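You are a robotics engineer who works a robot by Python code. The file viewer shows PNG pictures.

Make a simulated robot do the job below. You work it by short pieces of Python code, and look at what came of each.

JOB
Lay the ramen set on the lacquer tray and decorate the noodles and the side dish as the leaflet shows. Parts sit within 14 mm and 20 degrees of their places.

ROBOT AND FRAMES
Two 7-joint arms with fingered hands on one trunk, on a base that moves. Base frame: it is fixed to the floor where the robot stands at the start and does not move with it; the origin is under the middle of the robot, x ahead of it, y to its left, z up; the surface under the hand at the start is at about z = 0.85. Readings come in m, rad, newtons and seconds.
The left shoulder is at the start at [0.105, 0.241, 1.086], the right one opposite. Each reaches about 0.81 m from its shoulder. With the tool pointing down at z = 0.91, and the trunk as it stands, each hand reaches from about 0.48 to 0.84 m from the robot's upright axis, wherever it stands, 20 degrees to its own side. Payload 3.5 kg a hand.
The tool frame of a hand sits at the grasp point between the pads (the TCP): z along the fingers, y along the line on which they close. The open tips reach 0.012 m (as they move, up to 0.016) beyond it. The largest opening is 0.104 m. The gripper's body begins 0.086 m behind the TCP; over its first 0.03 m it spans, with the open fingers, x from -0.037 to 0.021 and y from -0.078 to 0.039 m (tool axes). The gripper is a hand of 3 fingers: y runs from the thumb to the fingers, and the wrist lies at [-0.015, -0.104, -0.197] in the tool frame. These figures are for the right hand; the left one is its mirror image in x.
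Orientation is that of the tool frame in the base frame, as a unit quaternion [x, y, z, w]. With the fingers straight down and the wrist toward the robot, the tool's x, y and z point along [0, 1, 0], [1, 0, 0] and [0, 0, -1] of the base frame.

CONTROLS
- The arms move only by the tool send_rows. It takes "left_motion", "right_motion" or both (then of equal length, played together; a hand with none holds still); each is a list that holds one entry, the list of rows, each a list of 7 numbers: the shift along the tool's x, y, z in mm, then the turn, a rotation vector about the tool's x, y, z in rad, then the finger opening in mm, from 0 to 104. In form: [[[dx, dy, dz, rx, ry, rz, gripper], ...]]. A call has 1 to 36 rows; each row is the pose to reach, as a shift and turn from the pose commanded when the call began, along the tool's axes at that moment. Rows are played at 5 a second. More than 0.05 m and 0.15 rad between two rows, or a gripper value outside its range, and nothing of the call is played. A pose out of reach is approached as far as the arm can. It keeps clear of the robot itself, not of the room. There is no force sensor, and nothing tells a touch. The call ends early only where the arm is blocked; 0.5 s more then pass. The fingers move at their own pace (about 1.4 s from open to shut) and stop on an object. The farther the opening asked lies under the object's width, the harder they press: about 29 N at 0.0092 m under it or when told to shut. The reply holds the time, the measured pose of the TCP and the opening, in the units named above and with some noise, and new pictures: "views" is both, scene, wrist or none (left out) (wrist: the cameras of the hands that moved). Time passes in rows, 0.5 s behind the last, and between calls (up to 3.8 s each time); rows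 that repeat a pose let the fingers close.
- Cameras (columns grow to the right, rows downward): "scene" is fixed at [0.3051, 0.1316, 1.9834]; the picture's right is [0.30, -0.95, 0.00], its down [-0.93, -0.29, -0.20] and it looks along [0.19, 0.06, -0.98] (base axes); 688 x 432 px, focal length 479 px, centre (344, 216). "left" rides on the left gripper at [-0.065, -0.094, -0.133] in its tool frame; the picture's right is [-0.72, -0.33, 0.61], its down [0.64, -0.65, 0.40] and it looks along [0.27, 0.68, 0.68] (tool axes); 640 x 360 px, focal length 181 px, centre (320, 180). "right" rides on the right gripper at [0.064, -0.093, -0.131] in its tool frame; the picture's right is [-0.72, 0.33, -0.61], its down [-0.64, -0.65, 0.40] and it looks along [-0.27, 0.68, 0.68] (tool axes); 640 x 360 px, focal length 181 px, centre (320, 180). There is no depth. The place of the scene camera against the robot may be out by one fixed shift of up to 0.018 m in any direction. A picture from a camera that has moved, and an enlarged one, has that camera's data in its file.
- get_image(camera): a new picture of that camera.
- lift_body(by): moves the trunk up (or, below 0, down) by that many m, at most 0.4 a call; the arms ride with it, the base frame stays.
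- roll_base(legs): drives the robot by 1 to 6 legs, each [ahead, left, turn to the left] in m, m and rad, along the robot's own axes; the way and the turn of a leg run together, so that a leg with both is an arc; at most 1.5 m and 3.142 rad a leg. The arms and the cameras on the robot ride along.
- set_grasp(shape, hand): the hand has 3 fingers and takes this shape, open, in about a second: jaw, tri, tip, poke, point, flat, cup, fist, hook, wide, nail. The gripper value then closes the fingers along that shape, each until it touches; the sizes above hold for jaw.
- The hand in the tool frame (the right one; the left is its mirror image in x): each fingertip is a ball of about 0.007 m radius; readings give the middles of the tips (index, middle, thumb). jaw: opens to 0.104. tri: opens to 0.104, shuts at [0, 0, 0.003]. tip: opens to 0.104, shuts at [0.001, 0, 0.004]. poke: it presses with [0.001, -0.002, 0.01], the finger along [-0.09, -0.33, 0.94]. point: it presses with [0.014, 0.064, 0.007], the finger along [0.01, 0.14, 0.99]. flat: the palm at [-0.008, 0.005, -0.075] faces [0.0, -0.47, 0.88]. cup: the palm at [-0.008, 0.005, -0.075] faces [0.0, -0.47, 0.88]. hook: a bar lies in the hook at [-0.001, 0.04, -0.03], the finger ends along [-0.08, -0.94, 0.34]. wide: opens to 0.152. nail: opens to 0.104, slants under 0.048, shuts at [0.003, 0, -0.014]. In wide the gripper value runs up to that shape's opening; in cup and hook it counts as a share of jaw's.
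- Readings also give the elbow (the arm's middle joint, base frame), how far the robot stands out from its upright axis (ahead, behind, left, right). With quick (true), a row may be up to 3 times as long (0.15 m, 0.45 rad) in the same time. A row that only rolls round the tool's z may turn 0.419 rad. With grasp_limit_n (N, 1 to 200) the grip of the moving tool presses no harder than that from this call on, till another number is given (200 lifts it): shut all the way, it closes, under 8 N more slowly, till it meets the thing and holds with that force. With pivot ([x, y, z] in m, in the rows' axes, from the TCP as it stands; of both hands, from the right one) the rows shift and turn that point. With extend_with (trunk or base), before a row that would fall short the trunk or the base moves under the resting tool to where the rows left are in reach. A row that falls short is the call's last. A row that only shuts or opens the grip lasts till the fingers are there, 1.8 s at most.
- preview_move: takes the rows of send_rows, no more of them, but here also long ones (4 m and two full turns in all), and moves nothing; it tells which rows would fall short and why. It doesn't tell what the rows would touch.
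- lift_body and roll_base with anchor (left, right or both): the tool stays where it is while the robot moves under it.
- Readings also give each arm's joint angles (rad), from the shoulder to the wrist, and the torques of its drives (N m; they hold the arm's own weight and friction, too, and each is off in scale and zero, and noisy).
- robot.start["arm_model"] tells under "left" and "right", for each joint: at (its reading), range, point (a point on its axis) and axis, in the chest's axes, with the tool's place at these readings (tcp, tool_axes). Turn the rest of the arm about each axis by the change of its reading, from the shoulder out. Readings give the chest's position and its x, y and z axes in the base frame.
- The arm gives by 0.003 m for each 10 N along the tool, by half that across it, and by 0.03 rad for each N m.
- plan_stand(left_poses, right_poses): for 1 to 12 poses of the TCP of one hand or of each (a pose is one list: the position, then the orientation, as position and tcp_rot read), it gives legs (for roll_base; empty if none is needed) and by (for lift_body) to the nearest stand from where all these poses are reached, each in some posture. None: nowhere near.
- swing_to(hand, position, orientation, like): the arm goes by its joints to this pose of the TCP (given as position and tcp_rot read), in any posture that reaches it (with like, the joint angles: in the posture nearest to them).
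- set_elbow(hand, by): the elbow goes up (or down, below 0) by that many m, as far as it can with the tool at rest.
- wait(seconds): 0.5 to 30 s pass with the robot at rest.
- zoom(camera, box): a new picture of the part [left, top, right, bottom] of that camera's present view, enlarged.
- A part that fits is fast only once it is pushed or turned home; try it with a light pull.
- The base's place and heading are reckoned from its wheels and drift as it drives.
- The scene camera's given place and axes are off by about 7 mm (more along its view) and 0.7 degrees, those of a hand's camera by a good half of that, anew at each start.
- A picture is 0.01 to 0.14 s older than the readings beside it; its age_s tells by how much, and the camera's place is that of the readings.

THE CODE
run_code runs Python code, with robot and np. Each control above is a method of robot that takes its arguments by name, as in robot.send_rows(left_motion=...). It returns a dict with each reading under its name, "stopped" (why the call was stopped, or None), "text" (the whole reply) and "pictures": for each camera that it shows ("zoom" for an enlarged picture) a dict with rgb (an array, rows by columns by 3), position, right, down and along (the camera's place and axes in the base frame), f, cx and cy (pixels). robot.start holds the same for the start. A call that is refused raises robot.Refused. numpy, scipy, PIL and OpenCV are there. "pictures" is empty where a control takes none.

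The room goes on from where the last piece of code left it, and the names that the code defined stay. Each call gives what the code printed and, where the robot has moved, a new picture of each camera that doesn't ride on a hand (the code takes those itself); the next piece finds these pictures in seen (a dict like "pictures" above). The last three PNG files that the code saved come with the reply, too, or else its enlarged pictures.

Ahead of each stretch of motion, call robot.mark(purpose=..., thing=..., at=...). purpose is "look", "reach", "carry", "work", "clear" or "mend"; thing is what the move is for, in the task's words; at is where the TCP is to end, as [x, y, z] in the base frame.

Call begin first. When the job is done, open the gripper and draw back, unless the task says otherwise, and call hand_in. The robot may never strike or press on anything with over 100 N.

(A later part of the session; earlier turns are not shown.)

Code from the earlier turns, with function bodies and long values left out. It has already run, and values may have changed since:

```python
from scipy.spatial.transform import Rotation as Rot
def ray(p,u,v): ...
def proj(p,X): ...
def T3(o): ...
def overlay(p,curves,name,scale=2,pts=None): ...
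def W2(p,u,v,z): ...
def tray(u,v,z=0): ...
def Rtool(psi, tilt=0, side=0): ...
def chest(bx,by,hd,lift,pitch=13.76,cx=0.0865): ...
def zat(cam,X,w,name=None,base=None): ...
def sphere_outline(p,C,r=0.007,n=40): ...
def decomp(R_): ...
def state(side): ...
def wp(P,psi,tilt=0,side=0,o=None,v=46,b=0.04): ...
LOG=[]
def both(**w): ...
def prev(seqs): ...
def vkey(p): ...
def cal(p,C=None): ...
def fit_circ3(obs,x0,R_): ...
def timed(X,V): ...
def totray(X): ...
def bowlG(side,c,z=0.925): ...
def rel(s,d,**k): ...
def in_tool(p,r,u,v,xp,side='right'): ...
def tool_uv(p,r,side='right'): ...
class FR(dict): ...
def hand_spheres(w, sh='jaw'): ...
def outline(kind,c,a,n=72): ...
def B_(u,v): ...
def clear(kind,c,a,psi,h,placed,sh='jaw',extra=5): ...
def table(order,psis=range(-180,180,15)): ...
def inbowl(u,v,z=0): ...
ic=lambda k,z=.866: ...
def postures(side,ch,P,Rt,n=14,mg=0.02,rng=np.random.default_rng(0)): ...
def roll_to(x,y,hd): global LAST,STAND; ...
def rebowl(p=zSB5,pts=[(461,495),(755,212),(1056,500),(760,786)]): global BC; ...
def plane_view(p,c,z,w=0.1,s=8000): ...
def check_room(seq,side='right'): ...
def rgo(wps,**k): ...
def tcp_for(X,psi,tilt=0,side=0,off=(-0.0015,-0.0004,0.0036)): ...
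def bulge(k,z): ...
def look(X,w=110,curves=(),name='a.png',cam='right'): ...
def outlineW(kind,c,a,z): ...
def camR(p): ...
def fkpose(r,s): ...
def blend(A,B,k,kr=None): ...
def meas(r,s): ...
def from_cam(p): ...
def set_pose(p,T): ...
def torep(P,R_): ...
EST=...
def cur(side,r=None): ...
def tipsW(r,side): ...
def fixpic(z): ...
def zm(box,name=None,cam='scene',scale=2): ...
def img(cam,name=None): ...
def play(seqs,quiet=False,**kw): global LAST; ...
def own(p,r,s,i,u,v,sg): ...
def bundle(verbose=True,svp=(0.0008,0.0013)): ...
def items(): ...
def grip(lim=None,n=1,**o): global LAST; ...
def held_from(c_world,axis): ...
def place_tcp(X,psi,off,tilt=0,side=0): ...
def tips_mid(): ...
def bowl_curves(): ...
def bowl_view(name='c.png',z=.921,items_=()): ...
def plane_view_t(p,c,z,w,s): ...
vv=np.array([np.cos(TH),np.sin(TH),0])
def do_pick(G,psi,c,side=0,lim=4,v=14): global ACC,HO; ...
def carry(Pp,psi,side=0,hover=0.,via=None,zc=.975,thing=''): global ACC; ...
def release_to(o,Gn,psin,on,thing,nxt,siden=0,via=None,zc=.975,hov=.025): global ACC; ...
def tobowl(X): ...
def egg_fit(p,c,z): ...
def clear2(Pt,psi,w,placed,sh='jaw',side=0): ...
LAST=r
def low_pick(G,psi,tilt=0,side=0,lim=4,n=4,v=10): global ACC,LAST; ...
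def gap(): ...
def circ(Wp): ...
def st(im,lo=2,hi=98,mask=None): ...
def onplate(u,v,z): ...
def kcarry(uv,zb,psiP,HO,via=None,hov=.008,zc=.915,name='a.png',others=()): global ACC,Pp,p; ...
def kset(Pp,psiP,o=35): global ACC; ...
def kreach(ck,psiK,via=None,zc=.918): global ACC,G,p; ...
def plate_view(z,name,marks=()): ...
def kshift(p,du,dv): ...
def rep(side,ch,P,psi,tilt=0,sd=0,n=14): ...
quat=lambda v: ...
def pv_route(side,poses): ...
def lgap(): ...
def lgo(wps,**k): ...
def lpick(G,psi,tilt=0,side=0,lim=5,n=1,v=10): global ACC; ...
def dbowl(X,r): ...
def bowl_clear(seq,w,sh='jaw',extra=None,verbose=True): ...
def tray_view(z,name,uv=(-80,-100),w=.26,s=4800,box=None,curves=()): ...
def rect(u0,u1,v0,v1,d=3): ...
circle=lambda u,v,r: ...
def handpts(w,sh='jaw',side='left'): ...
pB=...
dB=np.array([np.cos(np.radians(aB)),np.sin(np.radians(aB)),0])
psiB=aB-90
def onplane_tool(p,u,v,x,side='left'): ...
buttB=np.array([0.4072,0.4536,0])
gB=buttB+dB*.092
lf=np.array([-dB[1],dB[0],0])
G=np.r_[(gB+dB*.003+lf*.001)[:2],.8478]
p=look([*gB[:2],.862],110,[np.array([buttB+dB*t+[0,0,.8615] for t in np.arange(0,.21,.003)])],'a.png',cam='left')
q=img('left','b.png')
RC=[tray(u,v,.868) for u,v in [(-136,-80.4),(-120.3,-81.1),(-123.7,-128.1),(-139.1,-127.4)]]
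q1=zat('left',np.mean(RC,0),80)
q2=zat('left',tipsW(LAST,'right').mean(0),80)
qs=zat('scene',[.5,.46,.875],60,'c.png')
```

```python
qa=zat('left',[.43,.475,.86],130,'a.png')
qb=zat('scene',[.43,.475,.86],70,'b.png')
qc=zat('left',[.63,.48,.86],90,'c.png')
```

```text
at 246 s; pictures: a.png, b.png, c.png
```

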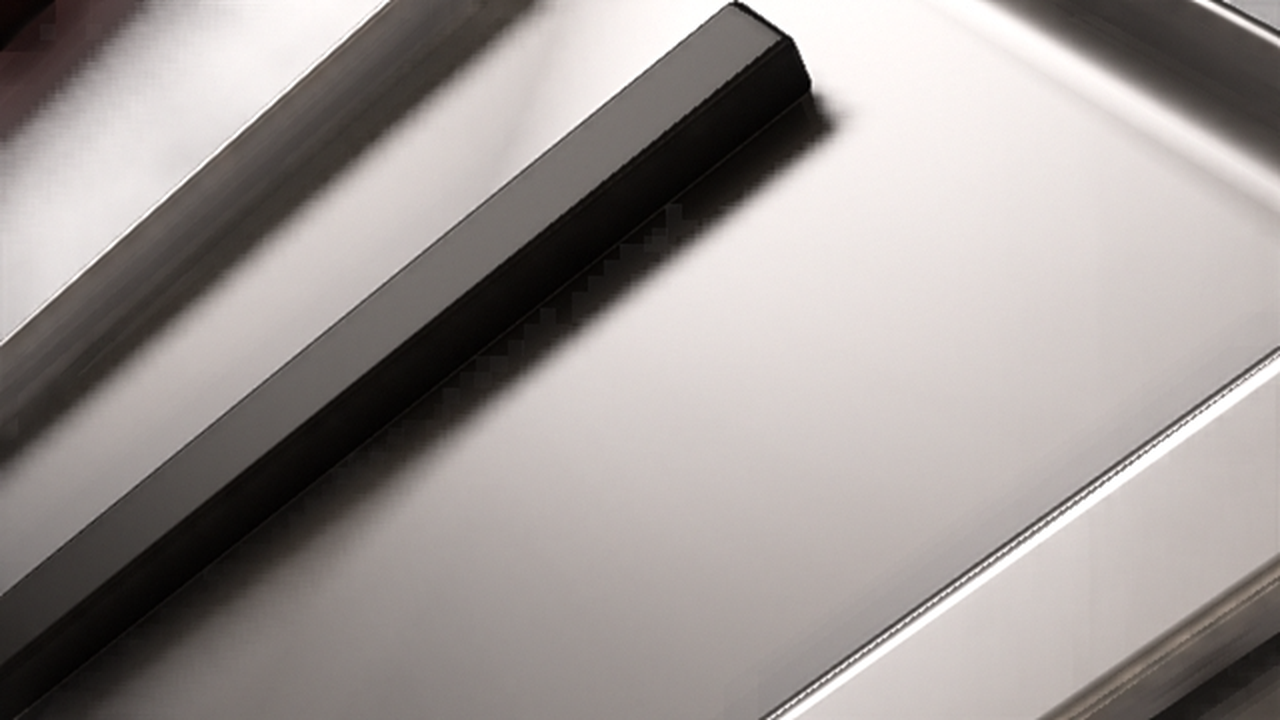

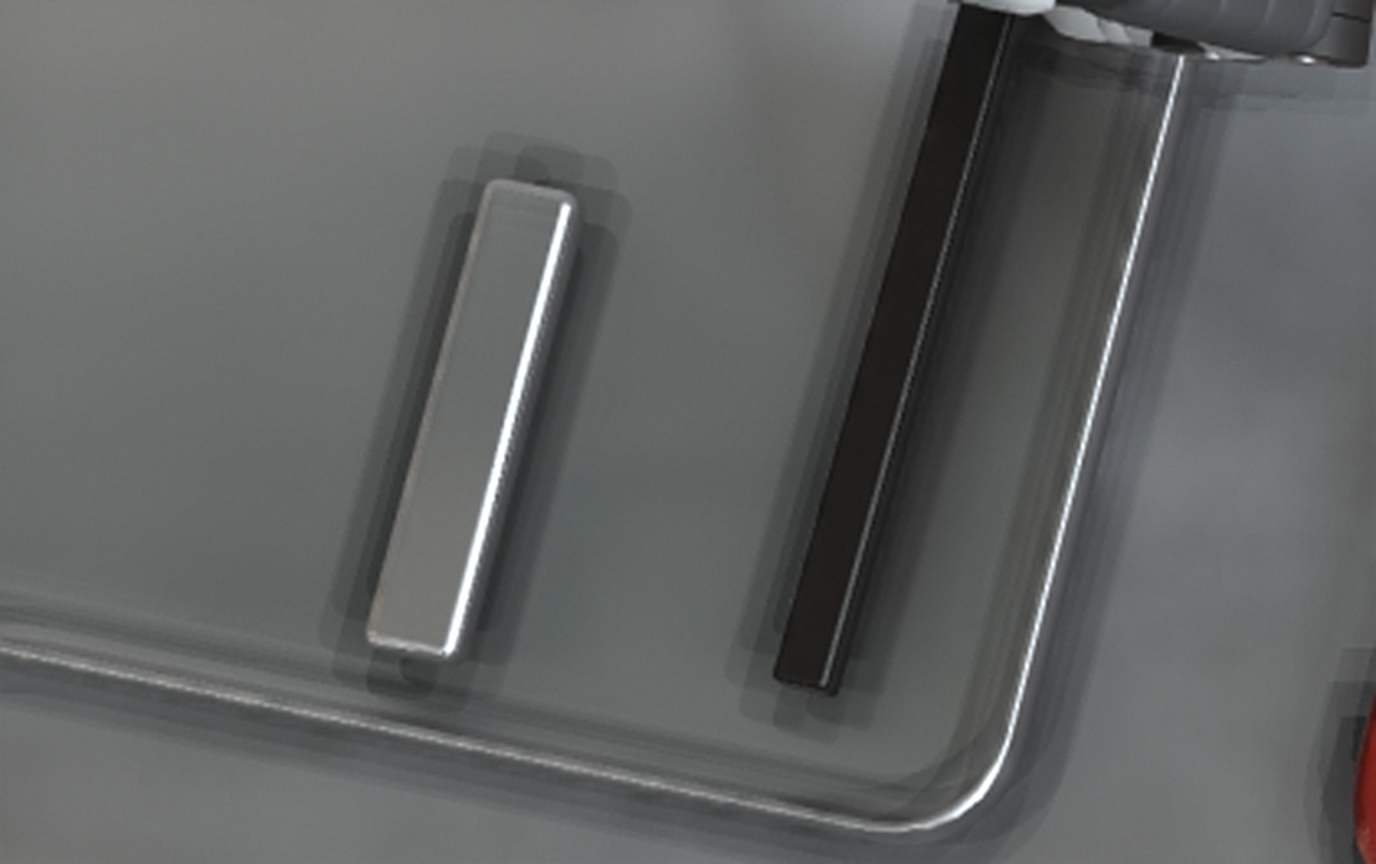

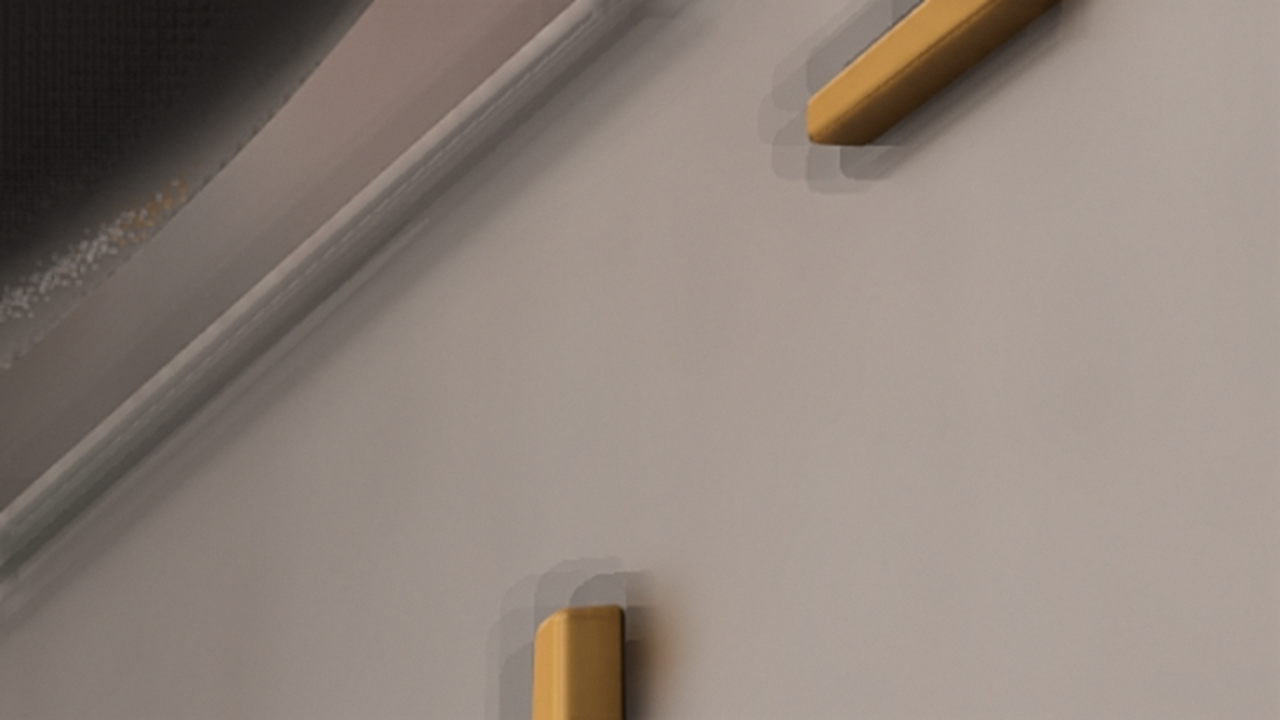

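```python
from scipy.optimize import least_squares
qd=zat('left',[.44,.53,.86],160,'a.png')
rt=tipsW(LAST,'right')
obs=[(q1,(848,170),RC[2],.6),(q1,(910,230),RC[3],.6),(q1,(443,575),RC[1],.6),(q1,(481,652),RC[0],.6),
(q2,(722,640),rt[0],.4),(q2,(900,370),rt[2],.4),(q2,(430,140),rt[1],.3),
(qa,(733,1),W2(pB,1103,27,.8615),1),(qa,(790,37),W2(pB,1133,55,.8615),1),(qa,(812,88),W2(pB,1140,73,.855),1),
(qc,(810,120),W2(pB,188,704,.8598),1)]
Pq,Rq=cur('left',LAST)
def res(x):
    dR=Rot.from_rotvec(x[3:]).as_matrix();o=[]
    for q_,uv,X_,w_ in obs:
        Xr=dR.T@(np.array(X_)-Pq-x[:3])+Pq;o+=list(w_*(proj(cal(q_),Xr)-np.array(uv)/2)*181/q_['f'])
    return np.r_[o,x[:3]/.005*.3,x[3:]/.02*.3]
s=least_squares(res,np.zeros(6));print((s.x*1000).round(1),res(s.x).round(2))
dR=Rot.from_rotvec(s.x[3:]).as_matrix();print('true TCP',Pq+s.x[:3],decomp(dR@Rq));print(Pq+s.x[:3]+np.array(LAST['left_fingertips'])@(dR@Rq).T)
```

```text
[ 0.3 -0.9  3.  -4.1  1.7 -2.8] [ 0.23 -0.26  0.35 -0.36  0.09 -0.    0.34 -0.15 -0.37  0.26 -0.3   0.19 -0.09  0.43  0.07 -0.26  0.15  0.38 -0.39  0.05 -0.13 -0.04  0.02 -0.06  0.18 -0.06
  0.02 -0.04]
true TCP [0.5033 0.459  0.8553] (np.float64(-86.32546085597819), np.float64(0.5722158919046815), np.float64(-0.12088036157675591))
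[[0.5007 0.4469 0.8707]
 [0.5123 0.4639 0.9026]
 [0.4993 0.4727 0.8705]]
at 246 s; pictures: a.png
```

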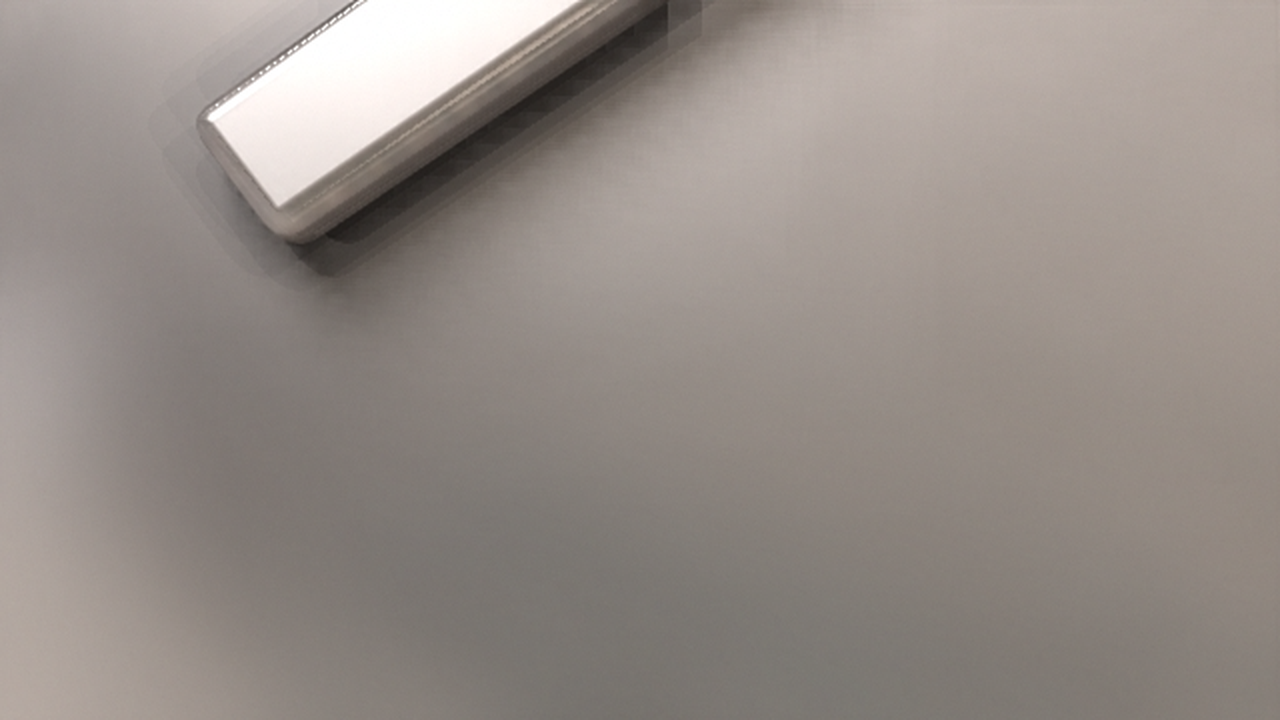

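```python
grip(left=0,lim=5,n=1);print(LAST['left_position'],LAST['left_joint torques'],lgap())
p=look([*gB[:2],.862],110,[np.array([buttB+dB*t+[0,0,.8615] for t in np.arange(0,.21,.003)])],'a.png',cam='left')
qs=zat('scene',[.51,.46,.87],130);overlay(qs,[np.array([buttB+dB*t+[0,0,.8615] for t in np.arange(0,.21,.003)])],'c.png')
```

```text
left w 0.003 tips [[-0.0041, 0.0079, -0.0147], [0.0084, -0.0038, -0.0526], [-0.0033, -0.0105, -0.0158]] off [ 1.1 -1.6  4.1] t 247.1
[0.5017, 0.455, 0.8527] [8.38, 0.62, 2.16, -0.32, -0.42, -0.9, -0.11] (np.float64(4.4), np.float64(-7.3))
at 247 s; pictures: scene, a.png, c.png
```

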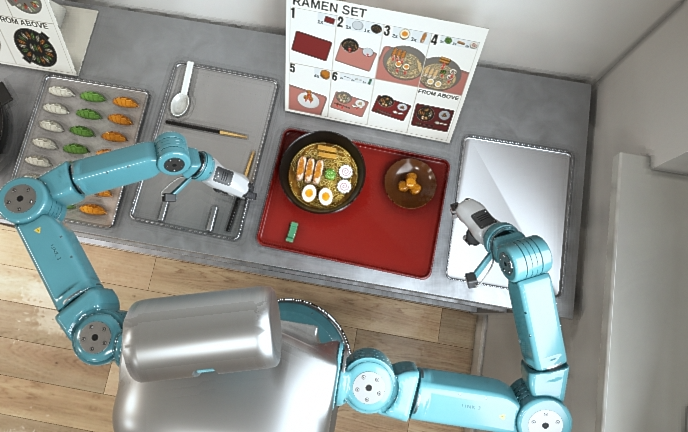

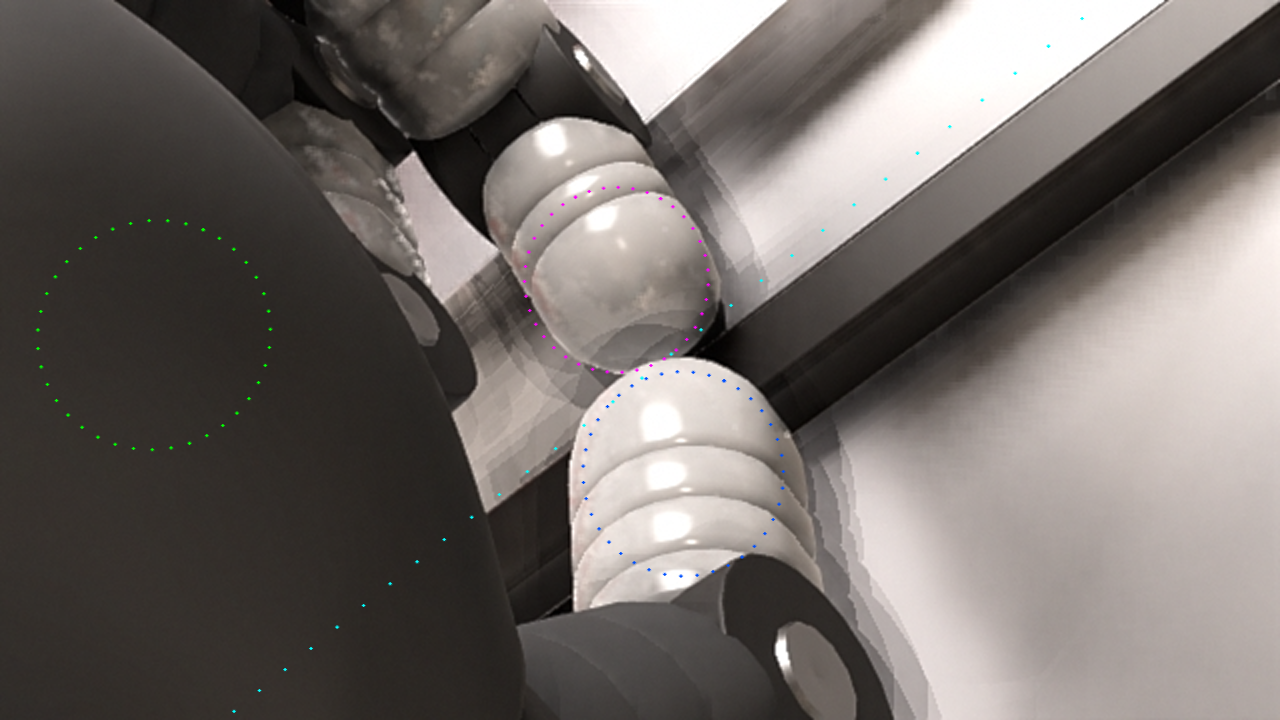

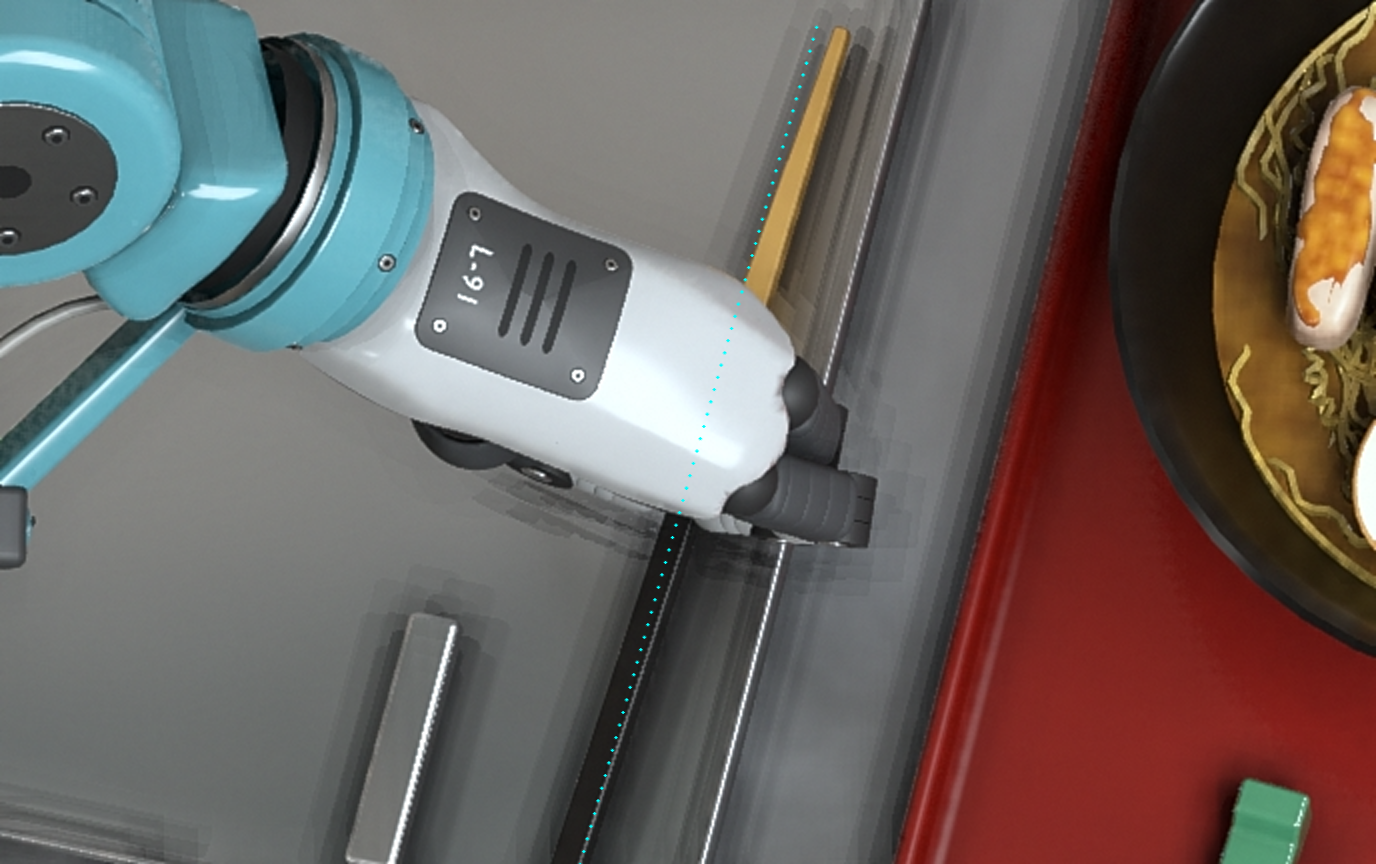

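```python
robot.mark(purpose='carry',thing='chopstick',at=[float(a) for a in tray(-52,-99,.857)]);ACC=14.
lgo([wp(G+[0,0,.032],psiB,0,0,v=8)])
print(LAST['left_width'],lgap(),LAST['left_fingertips'],LAST['left_joint torques'])
pH=img('left','b.png')
p=look(cur('left')[0]+[0,0,.008],110,[],'a.png',cam='left')
qs=zat('scene',[.51,.46,.88],130);overlay(qs,[np.array([buttB+dB*t+[0,0,.8615] for t in np.arange(0,.21,.003)])],'c.png')
```

```text
5 rows: every row is in reach
left fingertips at the last pose, as now bent (base frame): [[0.497, 0.45, 0.893], [0.509, 0.463, 0.932], [0.497, 0.468, 0.894]]
  off mm [-0.3  0.2  0.8] mrad [2. 2. 1.]
left at [  0.5018   0.4611   0.8801 -86.0883  -0.0559  -0.0421] w 0.0023 elbow [0.3252, 0.7738, 1.0902] q [1.854, 0.871, -1.634, 1.962, 1.965, -0.998, -0.672]
t 248.6 chest [0.1514, 0.2919, 1.0878] stopped None []
0.0023 (np.float64(3.0), np.float64(-7.3)) [[-0.0042, 0.0068, -0.0127], [0.0092, -0.0035, -0.0569], [-0.0016, -0.0102, -0.015]] [11.02, -0.62, 5.89, -0.63, 0.4, 0.36, -0.04]
at 249 s; pictures: scene, b.png, a.png, c.png
```

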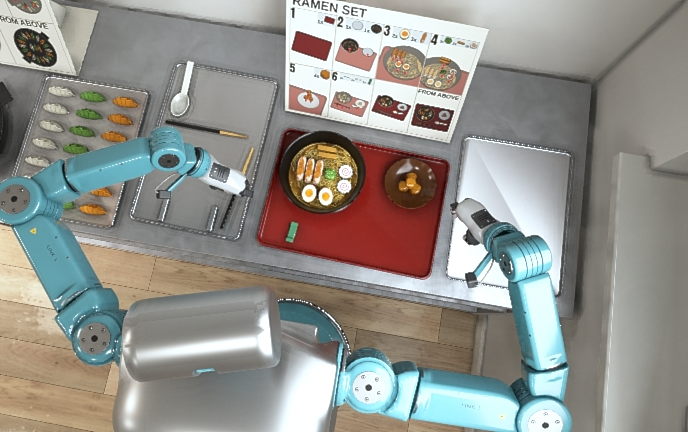

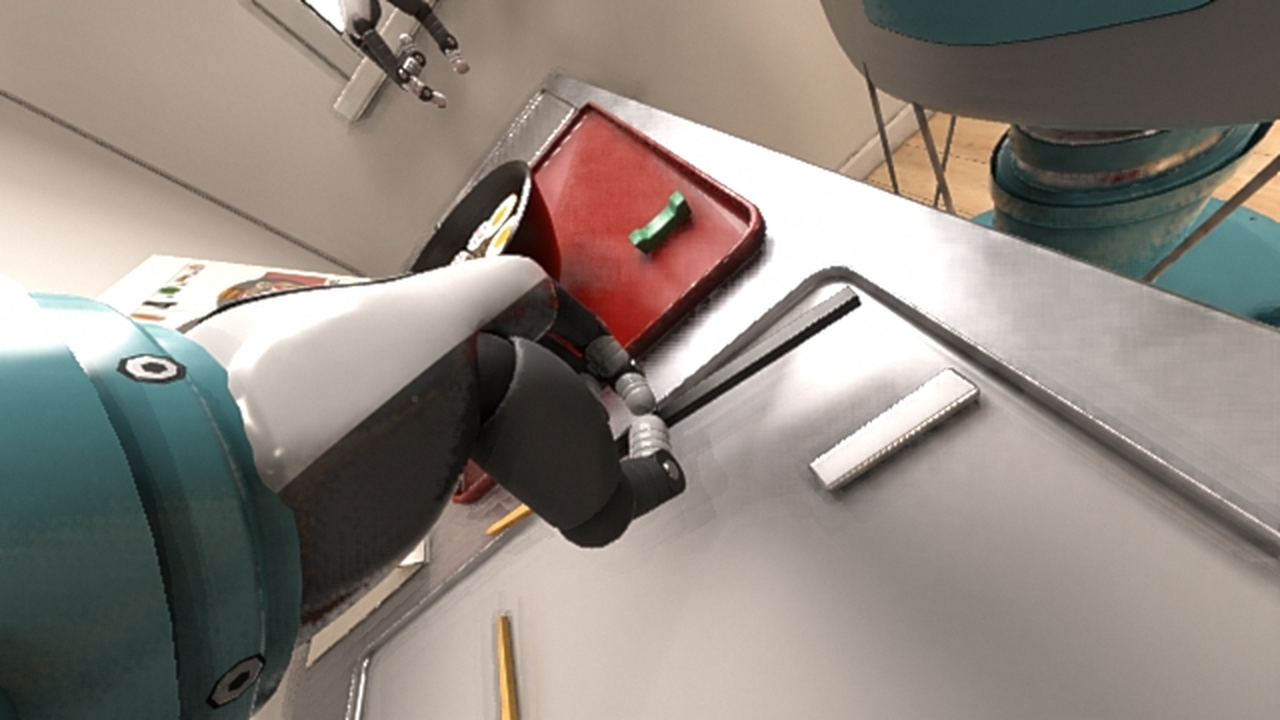

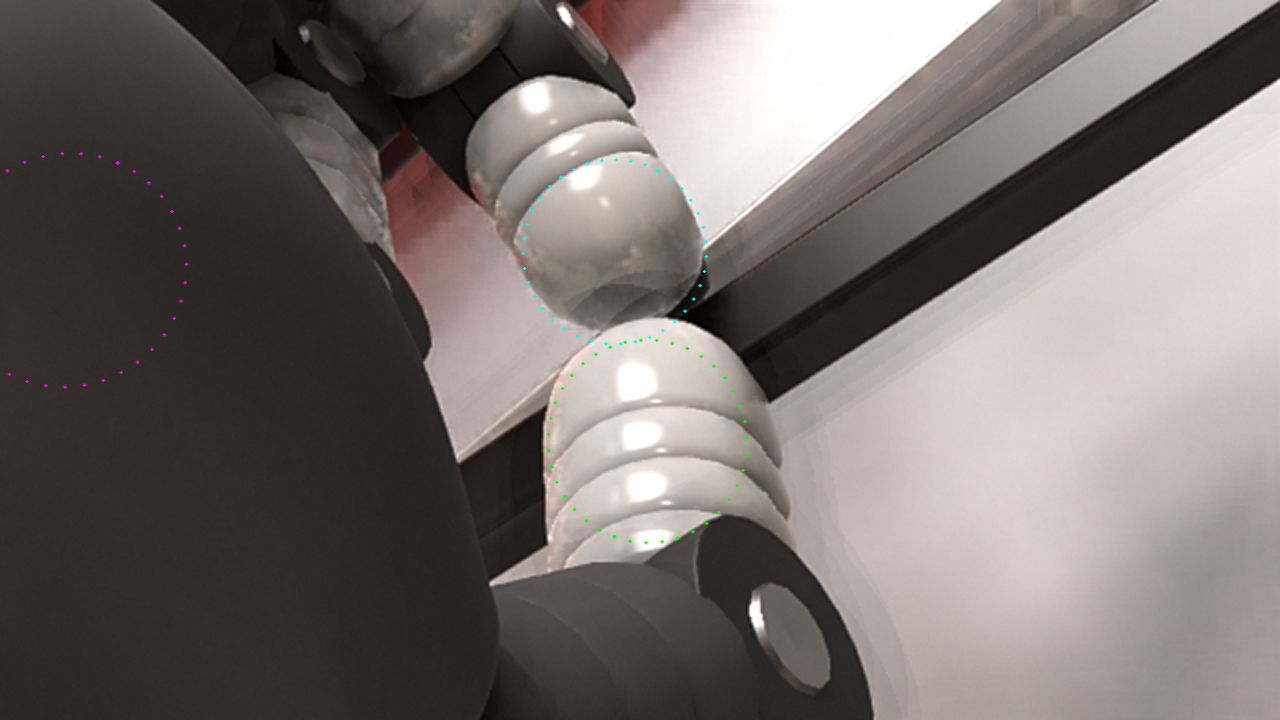

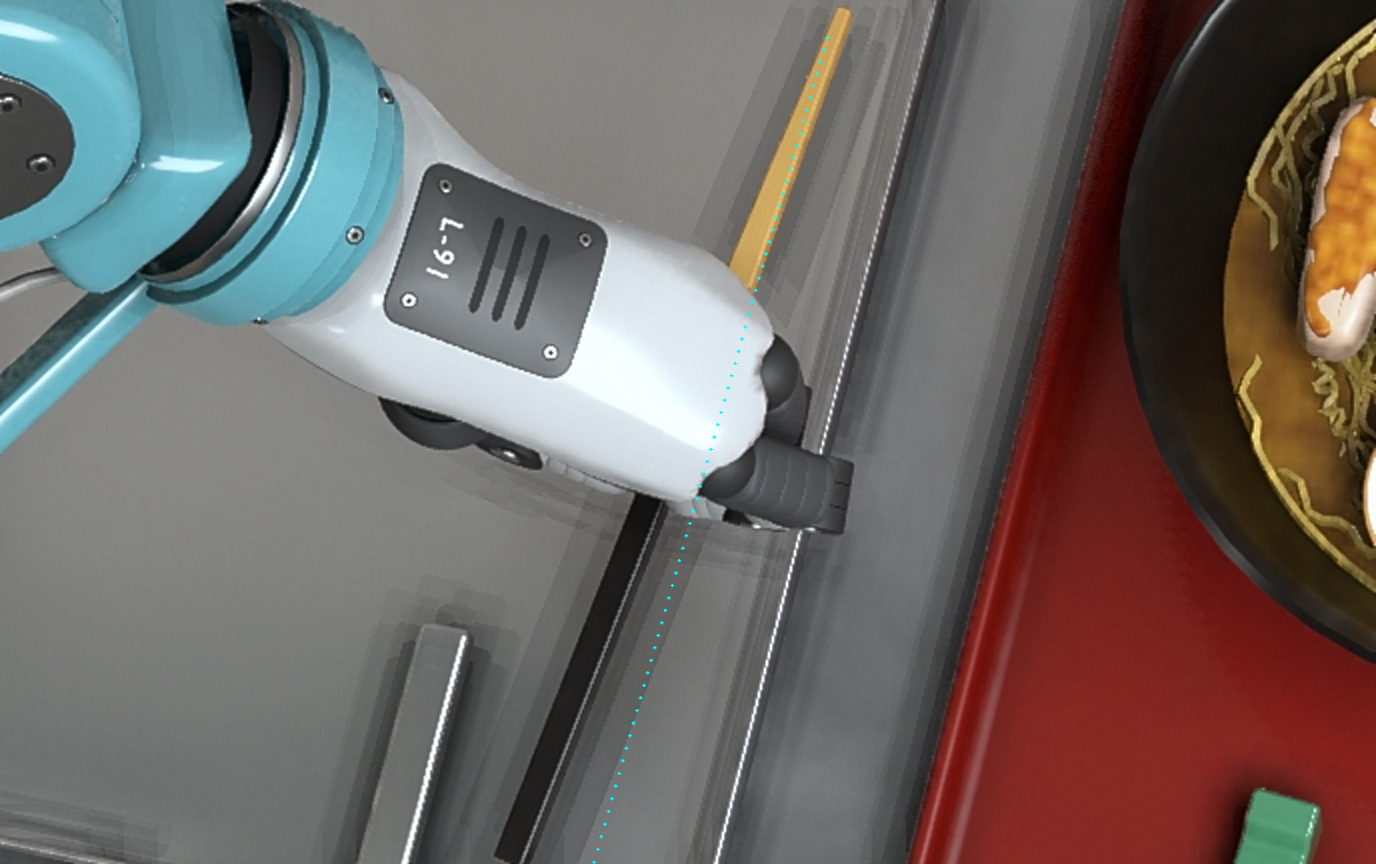

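```python
l1=zm([395,125,455,160],'a.png','left');l2=zm([225,240,285,275],'b.png','left')
s1=zat('scene',[.51,.46,.88],150,'c.png')
```

```text
at 249 s; pictures: a.png, b.png, c.png
```

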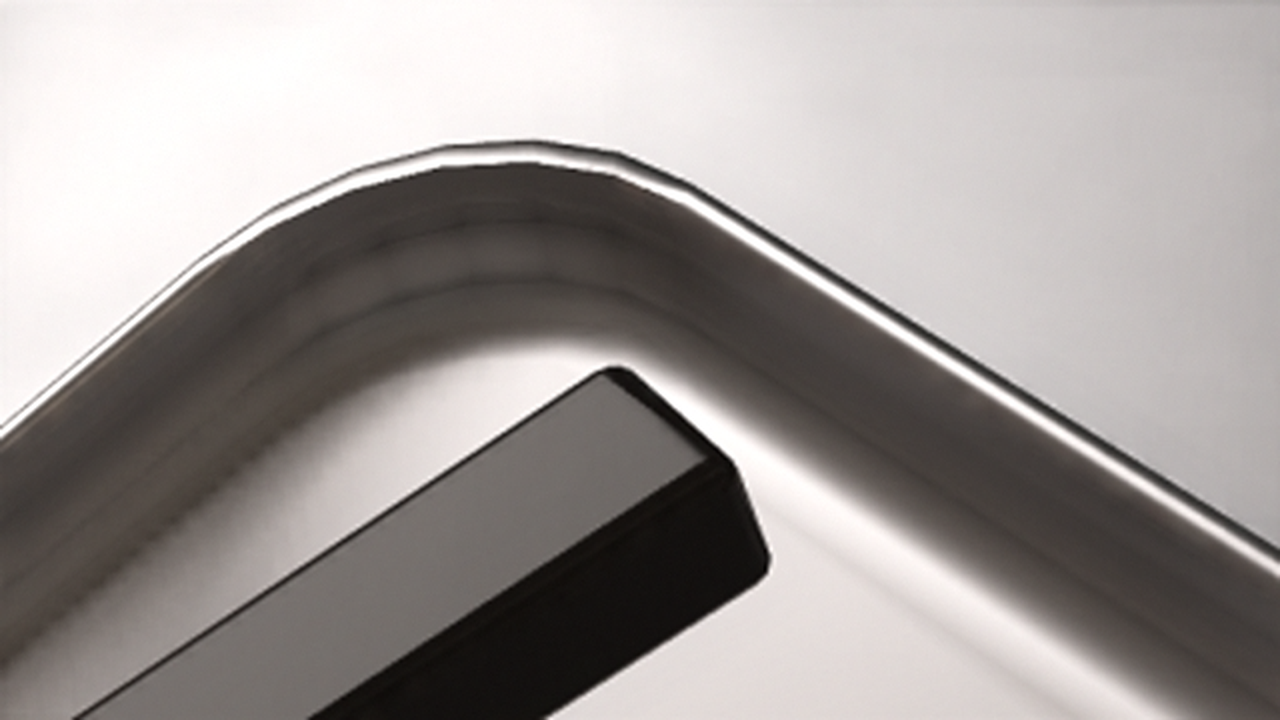

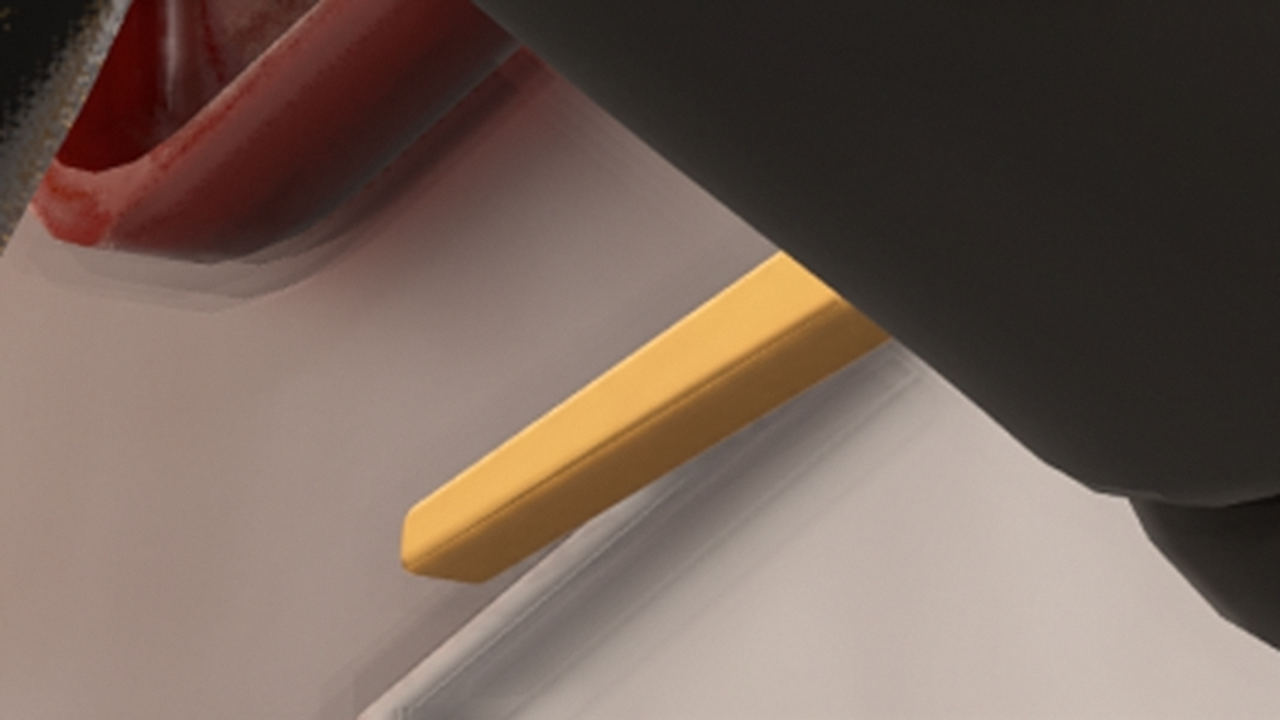

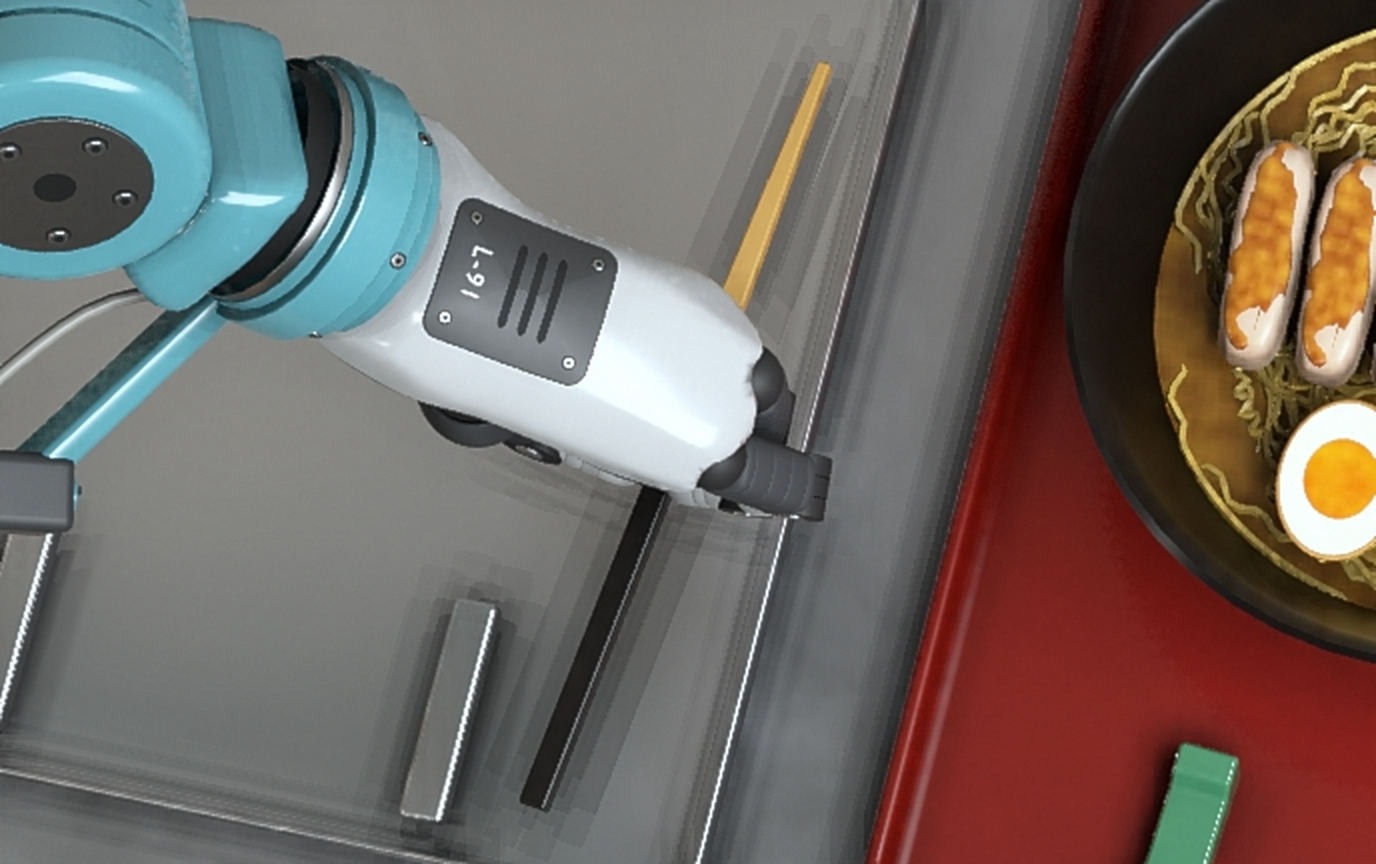

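```python
bt=T3([(l1,670,415),(s1,532,804)]);tp=T3([(l2,405,540),(s1,823,64)]);print(bt,tp)
Pq,Rq=cur('left',LAST);Pe,Re=cur('left')
BT=Re.T@(bt[0]-Pe);TP=Re.T@(tp[0]-Pe);d=TP-BT;print('tool',BT.round(4),TP.round(4),np.linalg.norm(d),'yaw',np.degrees(np.arctan2(d[1],d[0])),'pitch',np.degrees(np.arctan2(-d[2],d[0])))
print(Pq-Pe)
# saddle height of the rest
pr=zat('right',tray(-130,-104,.862),70,'a.png');ps=zat('scene',tray(-130,-104,.862),40,'b.png')
```

```text
(array([0.406 , 0.4651, 0.8868]), [0.00010933181538446185, 0.00010933181538446275]) (array([0.6144, 0.4589, 0.8883]), [0.0006186641390203878, 0.0006186641390203601])
tool [-0.0952 -0.0104 -0.0066] [ 0.1123  0.01   -0.0085] 0.20847352148138132 yaw 5.623470361946933 pitch 0.5295643886806654
[0.0006 0.0002 0.0004]
at 249 s; pictures: a.png, b.png
```

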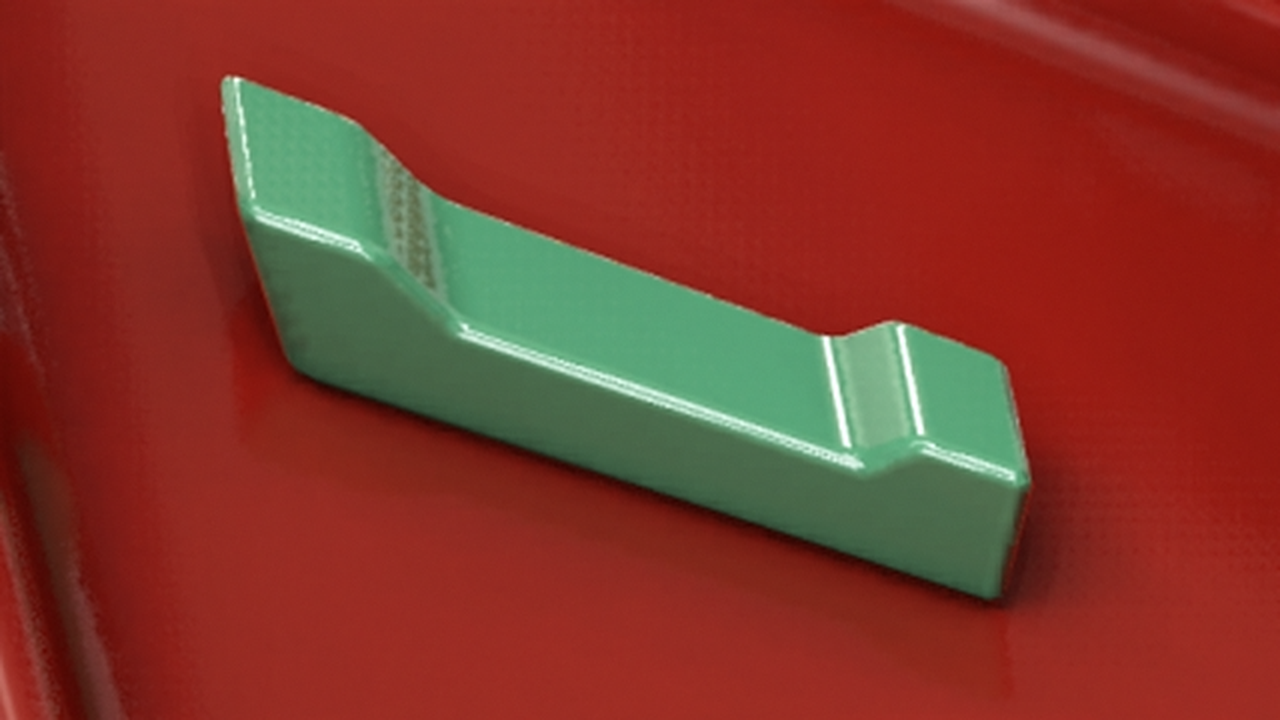

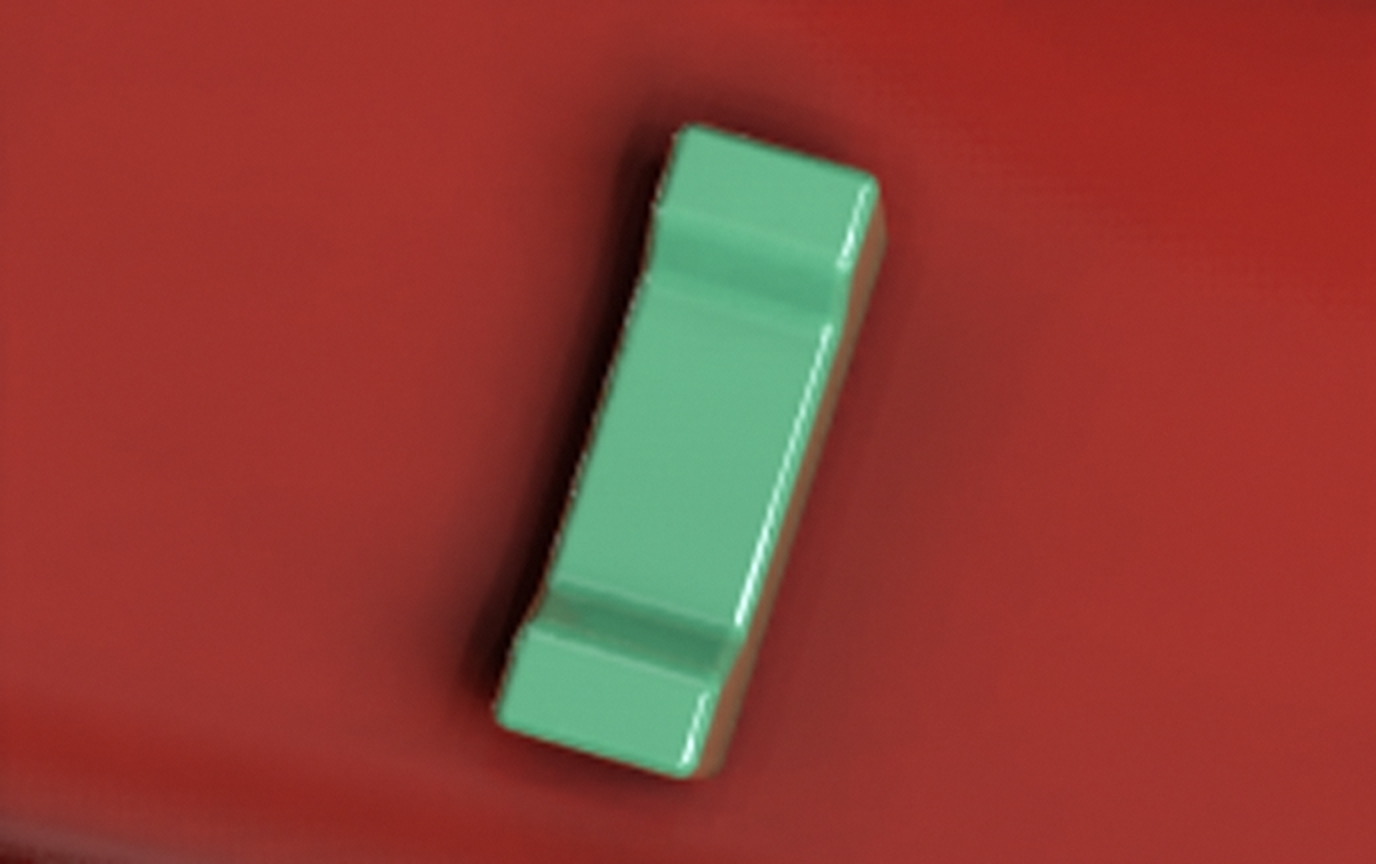

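```python
for a,b in [((462,330),(738,628)),((860,465),(828,325)),((255,212),(688,772)),((1020,480),(868,180))]:
    X_,e=T3([(pr,*a),(ps,*b)]);print(X_.round(4),totray(X_).round(1),np.round(e,4))
Xn,_=T3([(pr,255,212),(ps,688,772)])
o,d_=ray(cal(pr),293/2,365/2);t=((Xn[:2]-o[:2])@d_[:2])/(d_[:2]@d_[:2]);print('bottom',o+t*d_)
def nailpts():
    # left hand, nail shape nearly shut (mm, tool frame)
    ch=[((-3.5,9,-14),7),((-5,19,-25),8.5),((-6,28,-33),8),((-7,40,-42),9.5),((-9,35,-53),9),((-10,28,-65),11),((9,30,-45),9),((-3,-10,-15),7.5),((-3,-23,-21),8.5),((-3,-36,-28),10),((-3,-42,-50),11),((-3,-46,-70),14)]
    body=[(-x,y,z,10) for x in (-20,-4,12) for y,z in [(22,-70),(14,-86),(4,-100),(-6,-116),(-50,-75),(-60,-90),(-66,-105),(-68,-116),(-20,-75)]]
    return np.array([[*a,r] for a,r in ch]+body+[(-70,-100,-140,33),(15,-104,-197,53),(10,-65,-140,42)],float)/1000
_hp2=handpts
def handpts(w,sh='jaw',side='left'): return nailpts() if sh=='nail' else _hp2(w,sh,side)
def stick_pose(BT,TP,uvb,uvt,zb,zt,tilt,psi0):
    # hand pose that puts the stick's top-centre butt and tip on the given points, with a given tilt
    A,B=tray(*uvb,zb),tray(*uvt,zt)
    def r(x):
        R_=Rtool(x[3],tilt,x[4]);return np.r_[x[:3]+R_@BT-A,x[:3]+R_@TP-B]
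    s=least_squares(r,np.r_[(A+B)/2,psi0,0]);return np.r_[s.x[:4],tilt,s.x[4]]
for tl in (0,5,10,15):
    x=stick_pose(BT,TP,(39,-99.5),(-169.5,-98.5),.8645,.8735,tl,5);print(x.round(4));bowl_clear([(x,0)],5,'nail');print(rep('left',chest(0.068,0.282,7.6,0),x[:3],*x[3:]))
```

```text
[0.4373 0.2997 0.865 ] [-123.4 -116. ] [0.0001 0.0001]
[0.4612 0.3004 0.8648] [-122.1  -92.2] [0.0003 0.0003]
[0.4259 0.2993 0.8691] [-124.  -127.4] [0.0004 0.0004]
[0.4718 0.3003 0.8688] [-121.2  -81.7] [0.0001 0.0001]
bottom [0.4274 0.2993 0.8571]
[ 0.4608  0.235   0.8611 10.1405  0.      1.954 ]
bowl clearance 5.7 mm at row 1 of 1, point [ -7.  40. -42.  10.] last row 5.7
(np.float64(0.21), array([ 1.89, -0.19, -1.71,  1.93,  1.07, -1.79,  2.13]), array([0.44, 0.49, 1.1 ]))
[0.4615 0.235  0.8612 9.9447 5.     1.4696]
bowl clearance 6.9 mm at row 1 of 1, point [ -7.  40. -42.  10.] last row 6.9
(np.float64(0.18), array([ 1.91, -0.22, -1.75,  1.96,  1.01, -1.82,  2.2 ]), array([0.44, 0.48, 1.11]))
[ 0.4621  0.2351  0.8614  9.7895 10.      0.997 ]
bowl clearance 8.6 mm at row 1 of 1, point [ -7.  40. -42.  10.] last row 8.6
(np.float64(0.14), array([ 1.94, -0.26, -1.79,  1.99,  0.97, -1.85,  2.27]), array([0.44, 0.47, 1.12]))
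[ 0.4627  0.2351  0.8616  9.674  15.      0.5293]
bowl clearance 10.7 mm at row 1 of 1, point [ -7.  40. -42.  10.] last row 10.7
(np.float64(0.1), array([ 1.96, -0.3 , -1.84,  2.01,  0.93, -1.88,  2.33]), array([0.43, 0.46, 1.12]))
at 249 s; pictures: none, as the robot has not moved
```

```python
xB=stick_pose(BT,TP,(41,-105.5),(-167.5,-101.5),.8648,.8725,4,5);print(xB.round(4),totray(xB[:3]));bowl_clear([(xB,0)],5,'nail')
print('PIP now',(Re.T@(W2(s1,828,488,Pe[2]+.042)-Pe)).round(4))
stick=np.array([[*(BT+(TP-BT)*t+[0,0,.003]),.004] for t in np.linspace(0,1,15)])
Hv=xB[:3]-vv*.006+[0,0,.010]
s0=state('left');ACC=16.
w=[wp([.492,.44,.897],-66,0,0,b=.02),wp([.462,.385,.893],-28,2,1,b=.03),wp([.440,.30,.885],0,4,1.5,b=.03),wp(Hv,*xB[3:],v=20)]
sq=both(left=w);bowl_clear(sq['left'],5,'nail',stick);print(prev(sq))
for x,o in sq['left']: print(x.round(3),round(bowl_clear([(x,o)],5,'nail',stick,verbose=False)*1000))
```

```text
[0.4569 0.2326 0.8609 9.18   4.     1.2058] [ -54.9538 -102.1296]
bowl clearance 11.4 mm at row 1 of 1, point [ -7.  40. -42.  10.] last row 11.4
PIP now [-0.0056  0.0501 -0.042 ]
bowl clearance 8.1 mm at row 13 of 16, point [ -7.  40. -42.  10.] last row 12.5
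16 rows: every row is in reach
left fingertips at the last pose, as now bent (base frame): [[0.456, 0.226, 0.883], [0.44, 0.236, 0.926], [0.438, 0.225, 0.883]]
True
[  0.501   0.46    0.881 -84.716  -0.054  -0.084] 69
[  0.499   0.456   0.885 -80.656  -0.042  -0.066] 64
[  0.496   0.448   0.89  -73.891  -0.016  -0.033] 56
[  0.491   0.439   0.894 -65.85    0.138   0.061] 48
[  0.485   0.428   0.896 -57.814   0.441   0.22 ] 41
[  0.479   0.417   0.895 -49.786   0.853   0.427] 35
[  0.473   0.405   0.894 -41.76    1.278   0.637] 30
[  0.467   0.391   0.893 -33.737   1.722   0.838] 25
[  0.46    0.375   0.892 -25.716   2.199   1.024] 20
[  0.454   0.354   0.89  -17.698   2.736   1.184] 14
[ 0.448  0.329  0.888 -9.684  3.308  1.327] 11
[ 0.443  0.303  0.885 -2.145  3.791  1.423] 9
[0.444 0.278 0.88  2.906 3.99  1.4  ] 8
[0.447 0.258 0.876 5.644 4.    1.319] 8
[0.45  0.24  0.872 8.156 4.    1.239] 11
[0.451 0.232 0.871 9.18  4.    1.206] 13
at 249 s; pictures: scene
```

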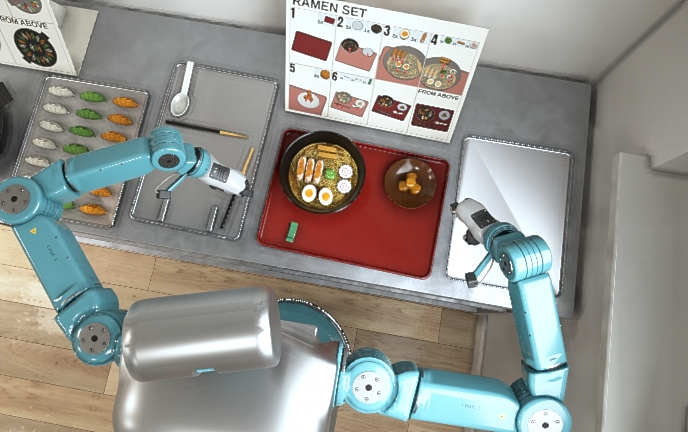

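```python
robot.mark(purpose='carry',thing='chopstick',at=[float(a) for a in xB[:3]])
w=[wp([.492,.44,.895],-66,0,0,b=.02),wp([.458,.385,.891],-28,2,1,b=.03),wp([.433,.285,.882],2,4,1.5,b=.03,v=30),wp(Hv,*xB[3:],v=16)]
sq=both(left=w);c_=bowl_clear(sq['left'],5,'nail',stick)
if prev(sq) and c_>.010:
    play(sq);print(lgap())
    Pe,Re=cur('left');line=np.array([Pe+Re@(BT+(TP-BT)*t) for t in np.linspace(0,1,60)])
    pr=zat('right',tray(-70,-104,.875),230);overlay(pr,[line],'b.png')
    pl=img('left');overlay(pl,[line],'a.png')
    qs=zat('scene',tray(-65,-100,.88),125);overlay(qs,[line],'c.png')
```

```text
bowl clearance 12.0 mm at row 15 of 17, point [ -7.  40. -42.  10.] last row 12.5
17 rows: every row is in reach
left fingertips at the last pose, as now bent (base frame): [[0.456, 0.226, 0.883], [0.44, 0.236, 0.926], [0.438, 0.225, 0.883]]
  off mm [-0.8  0.2 -1.8] mrad [ 8.  5. -4.]
left at [0.4506 0.2322 0.8702 9.0837 3.9167 1.3957] w 0.001 elbow [0.4386, 0.4765, 1.1094] q [1.93, -0.234, -1.7, 1.981, 1.058, -1.84, 2.189]
t 252.5 chest [0.1524, 0.2911, 1.0849] stopped None []
(np.float64(3.9), np.float64(-5.5))
at 253 s; pictures: scene, b.png, a.png, c.png
```

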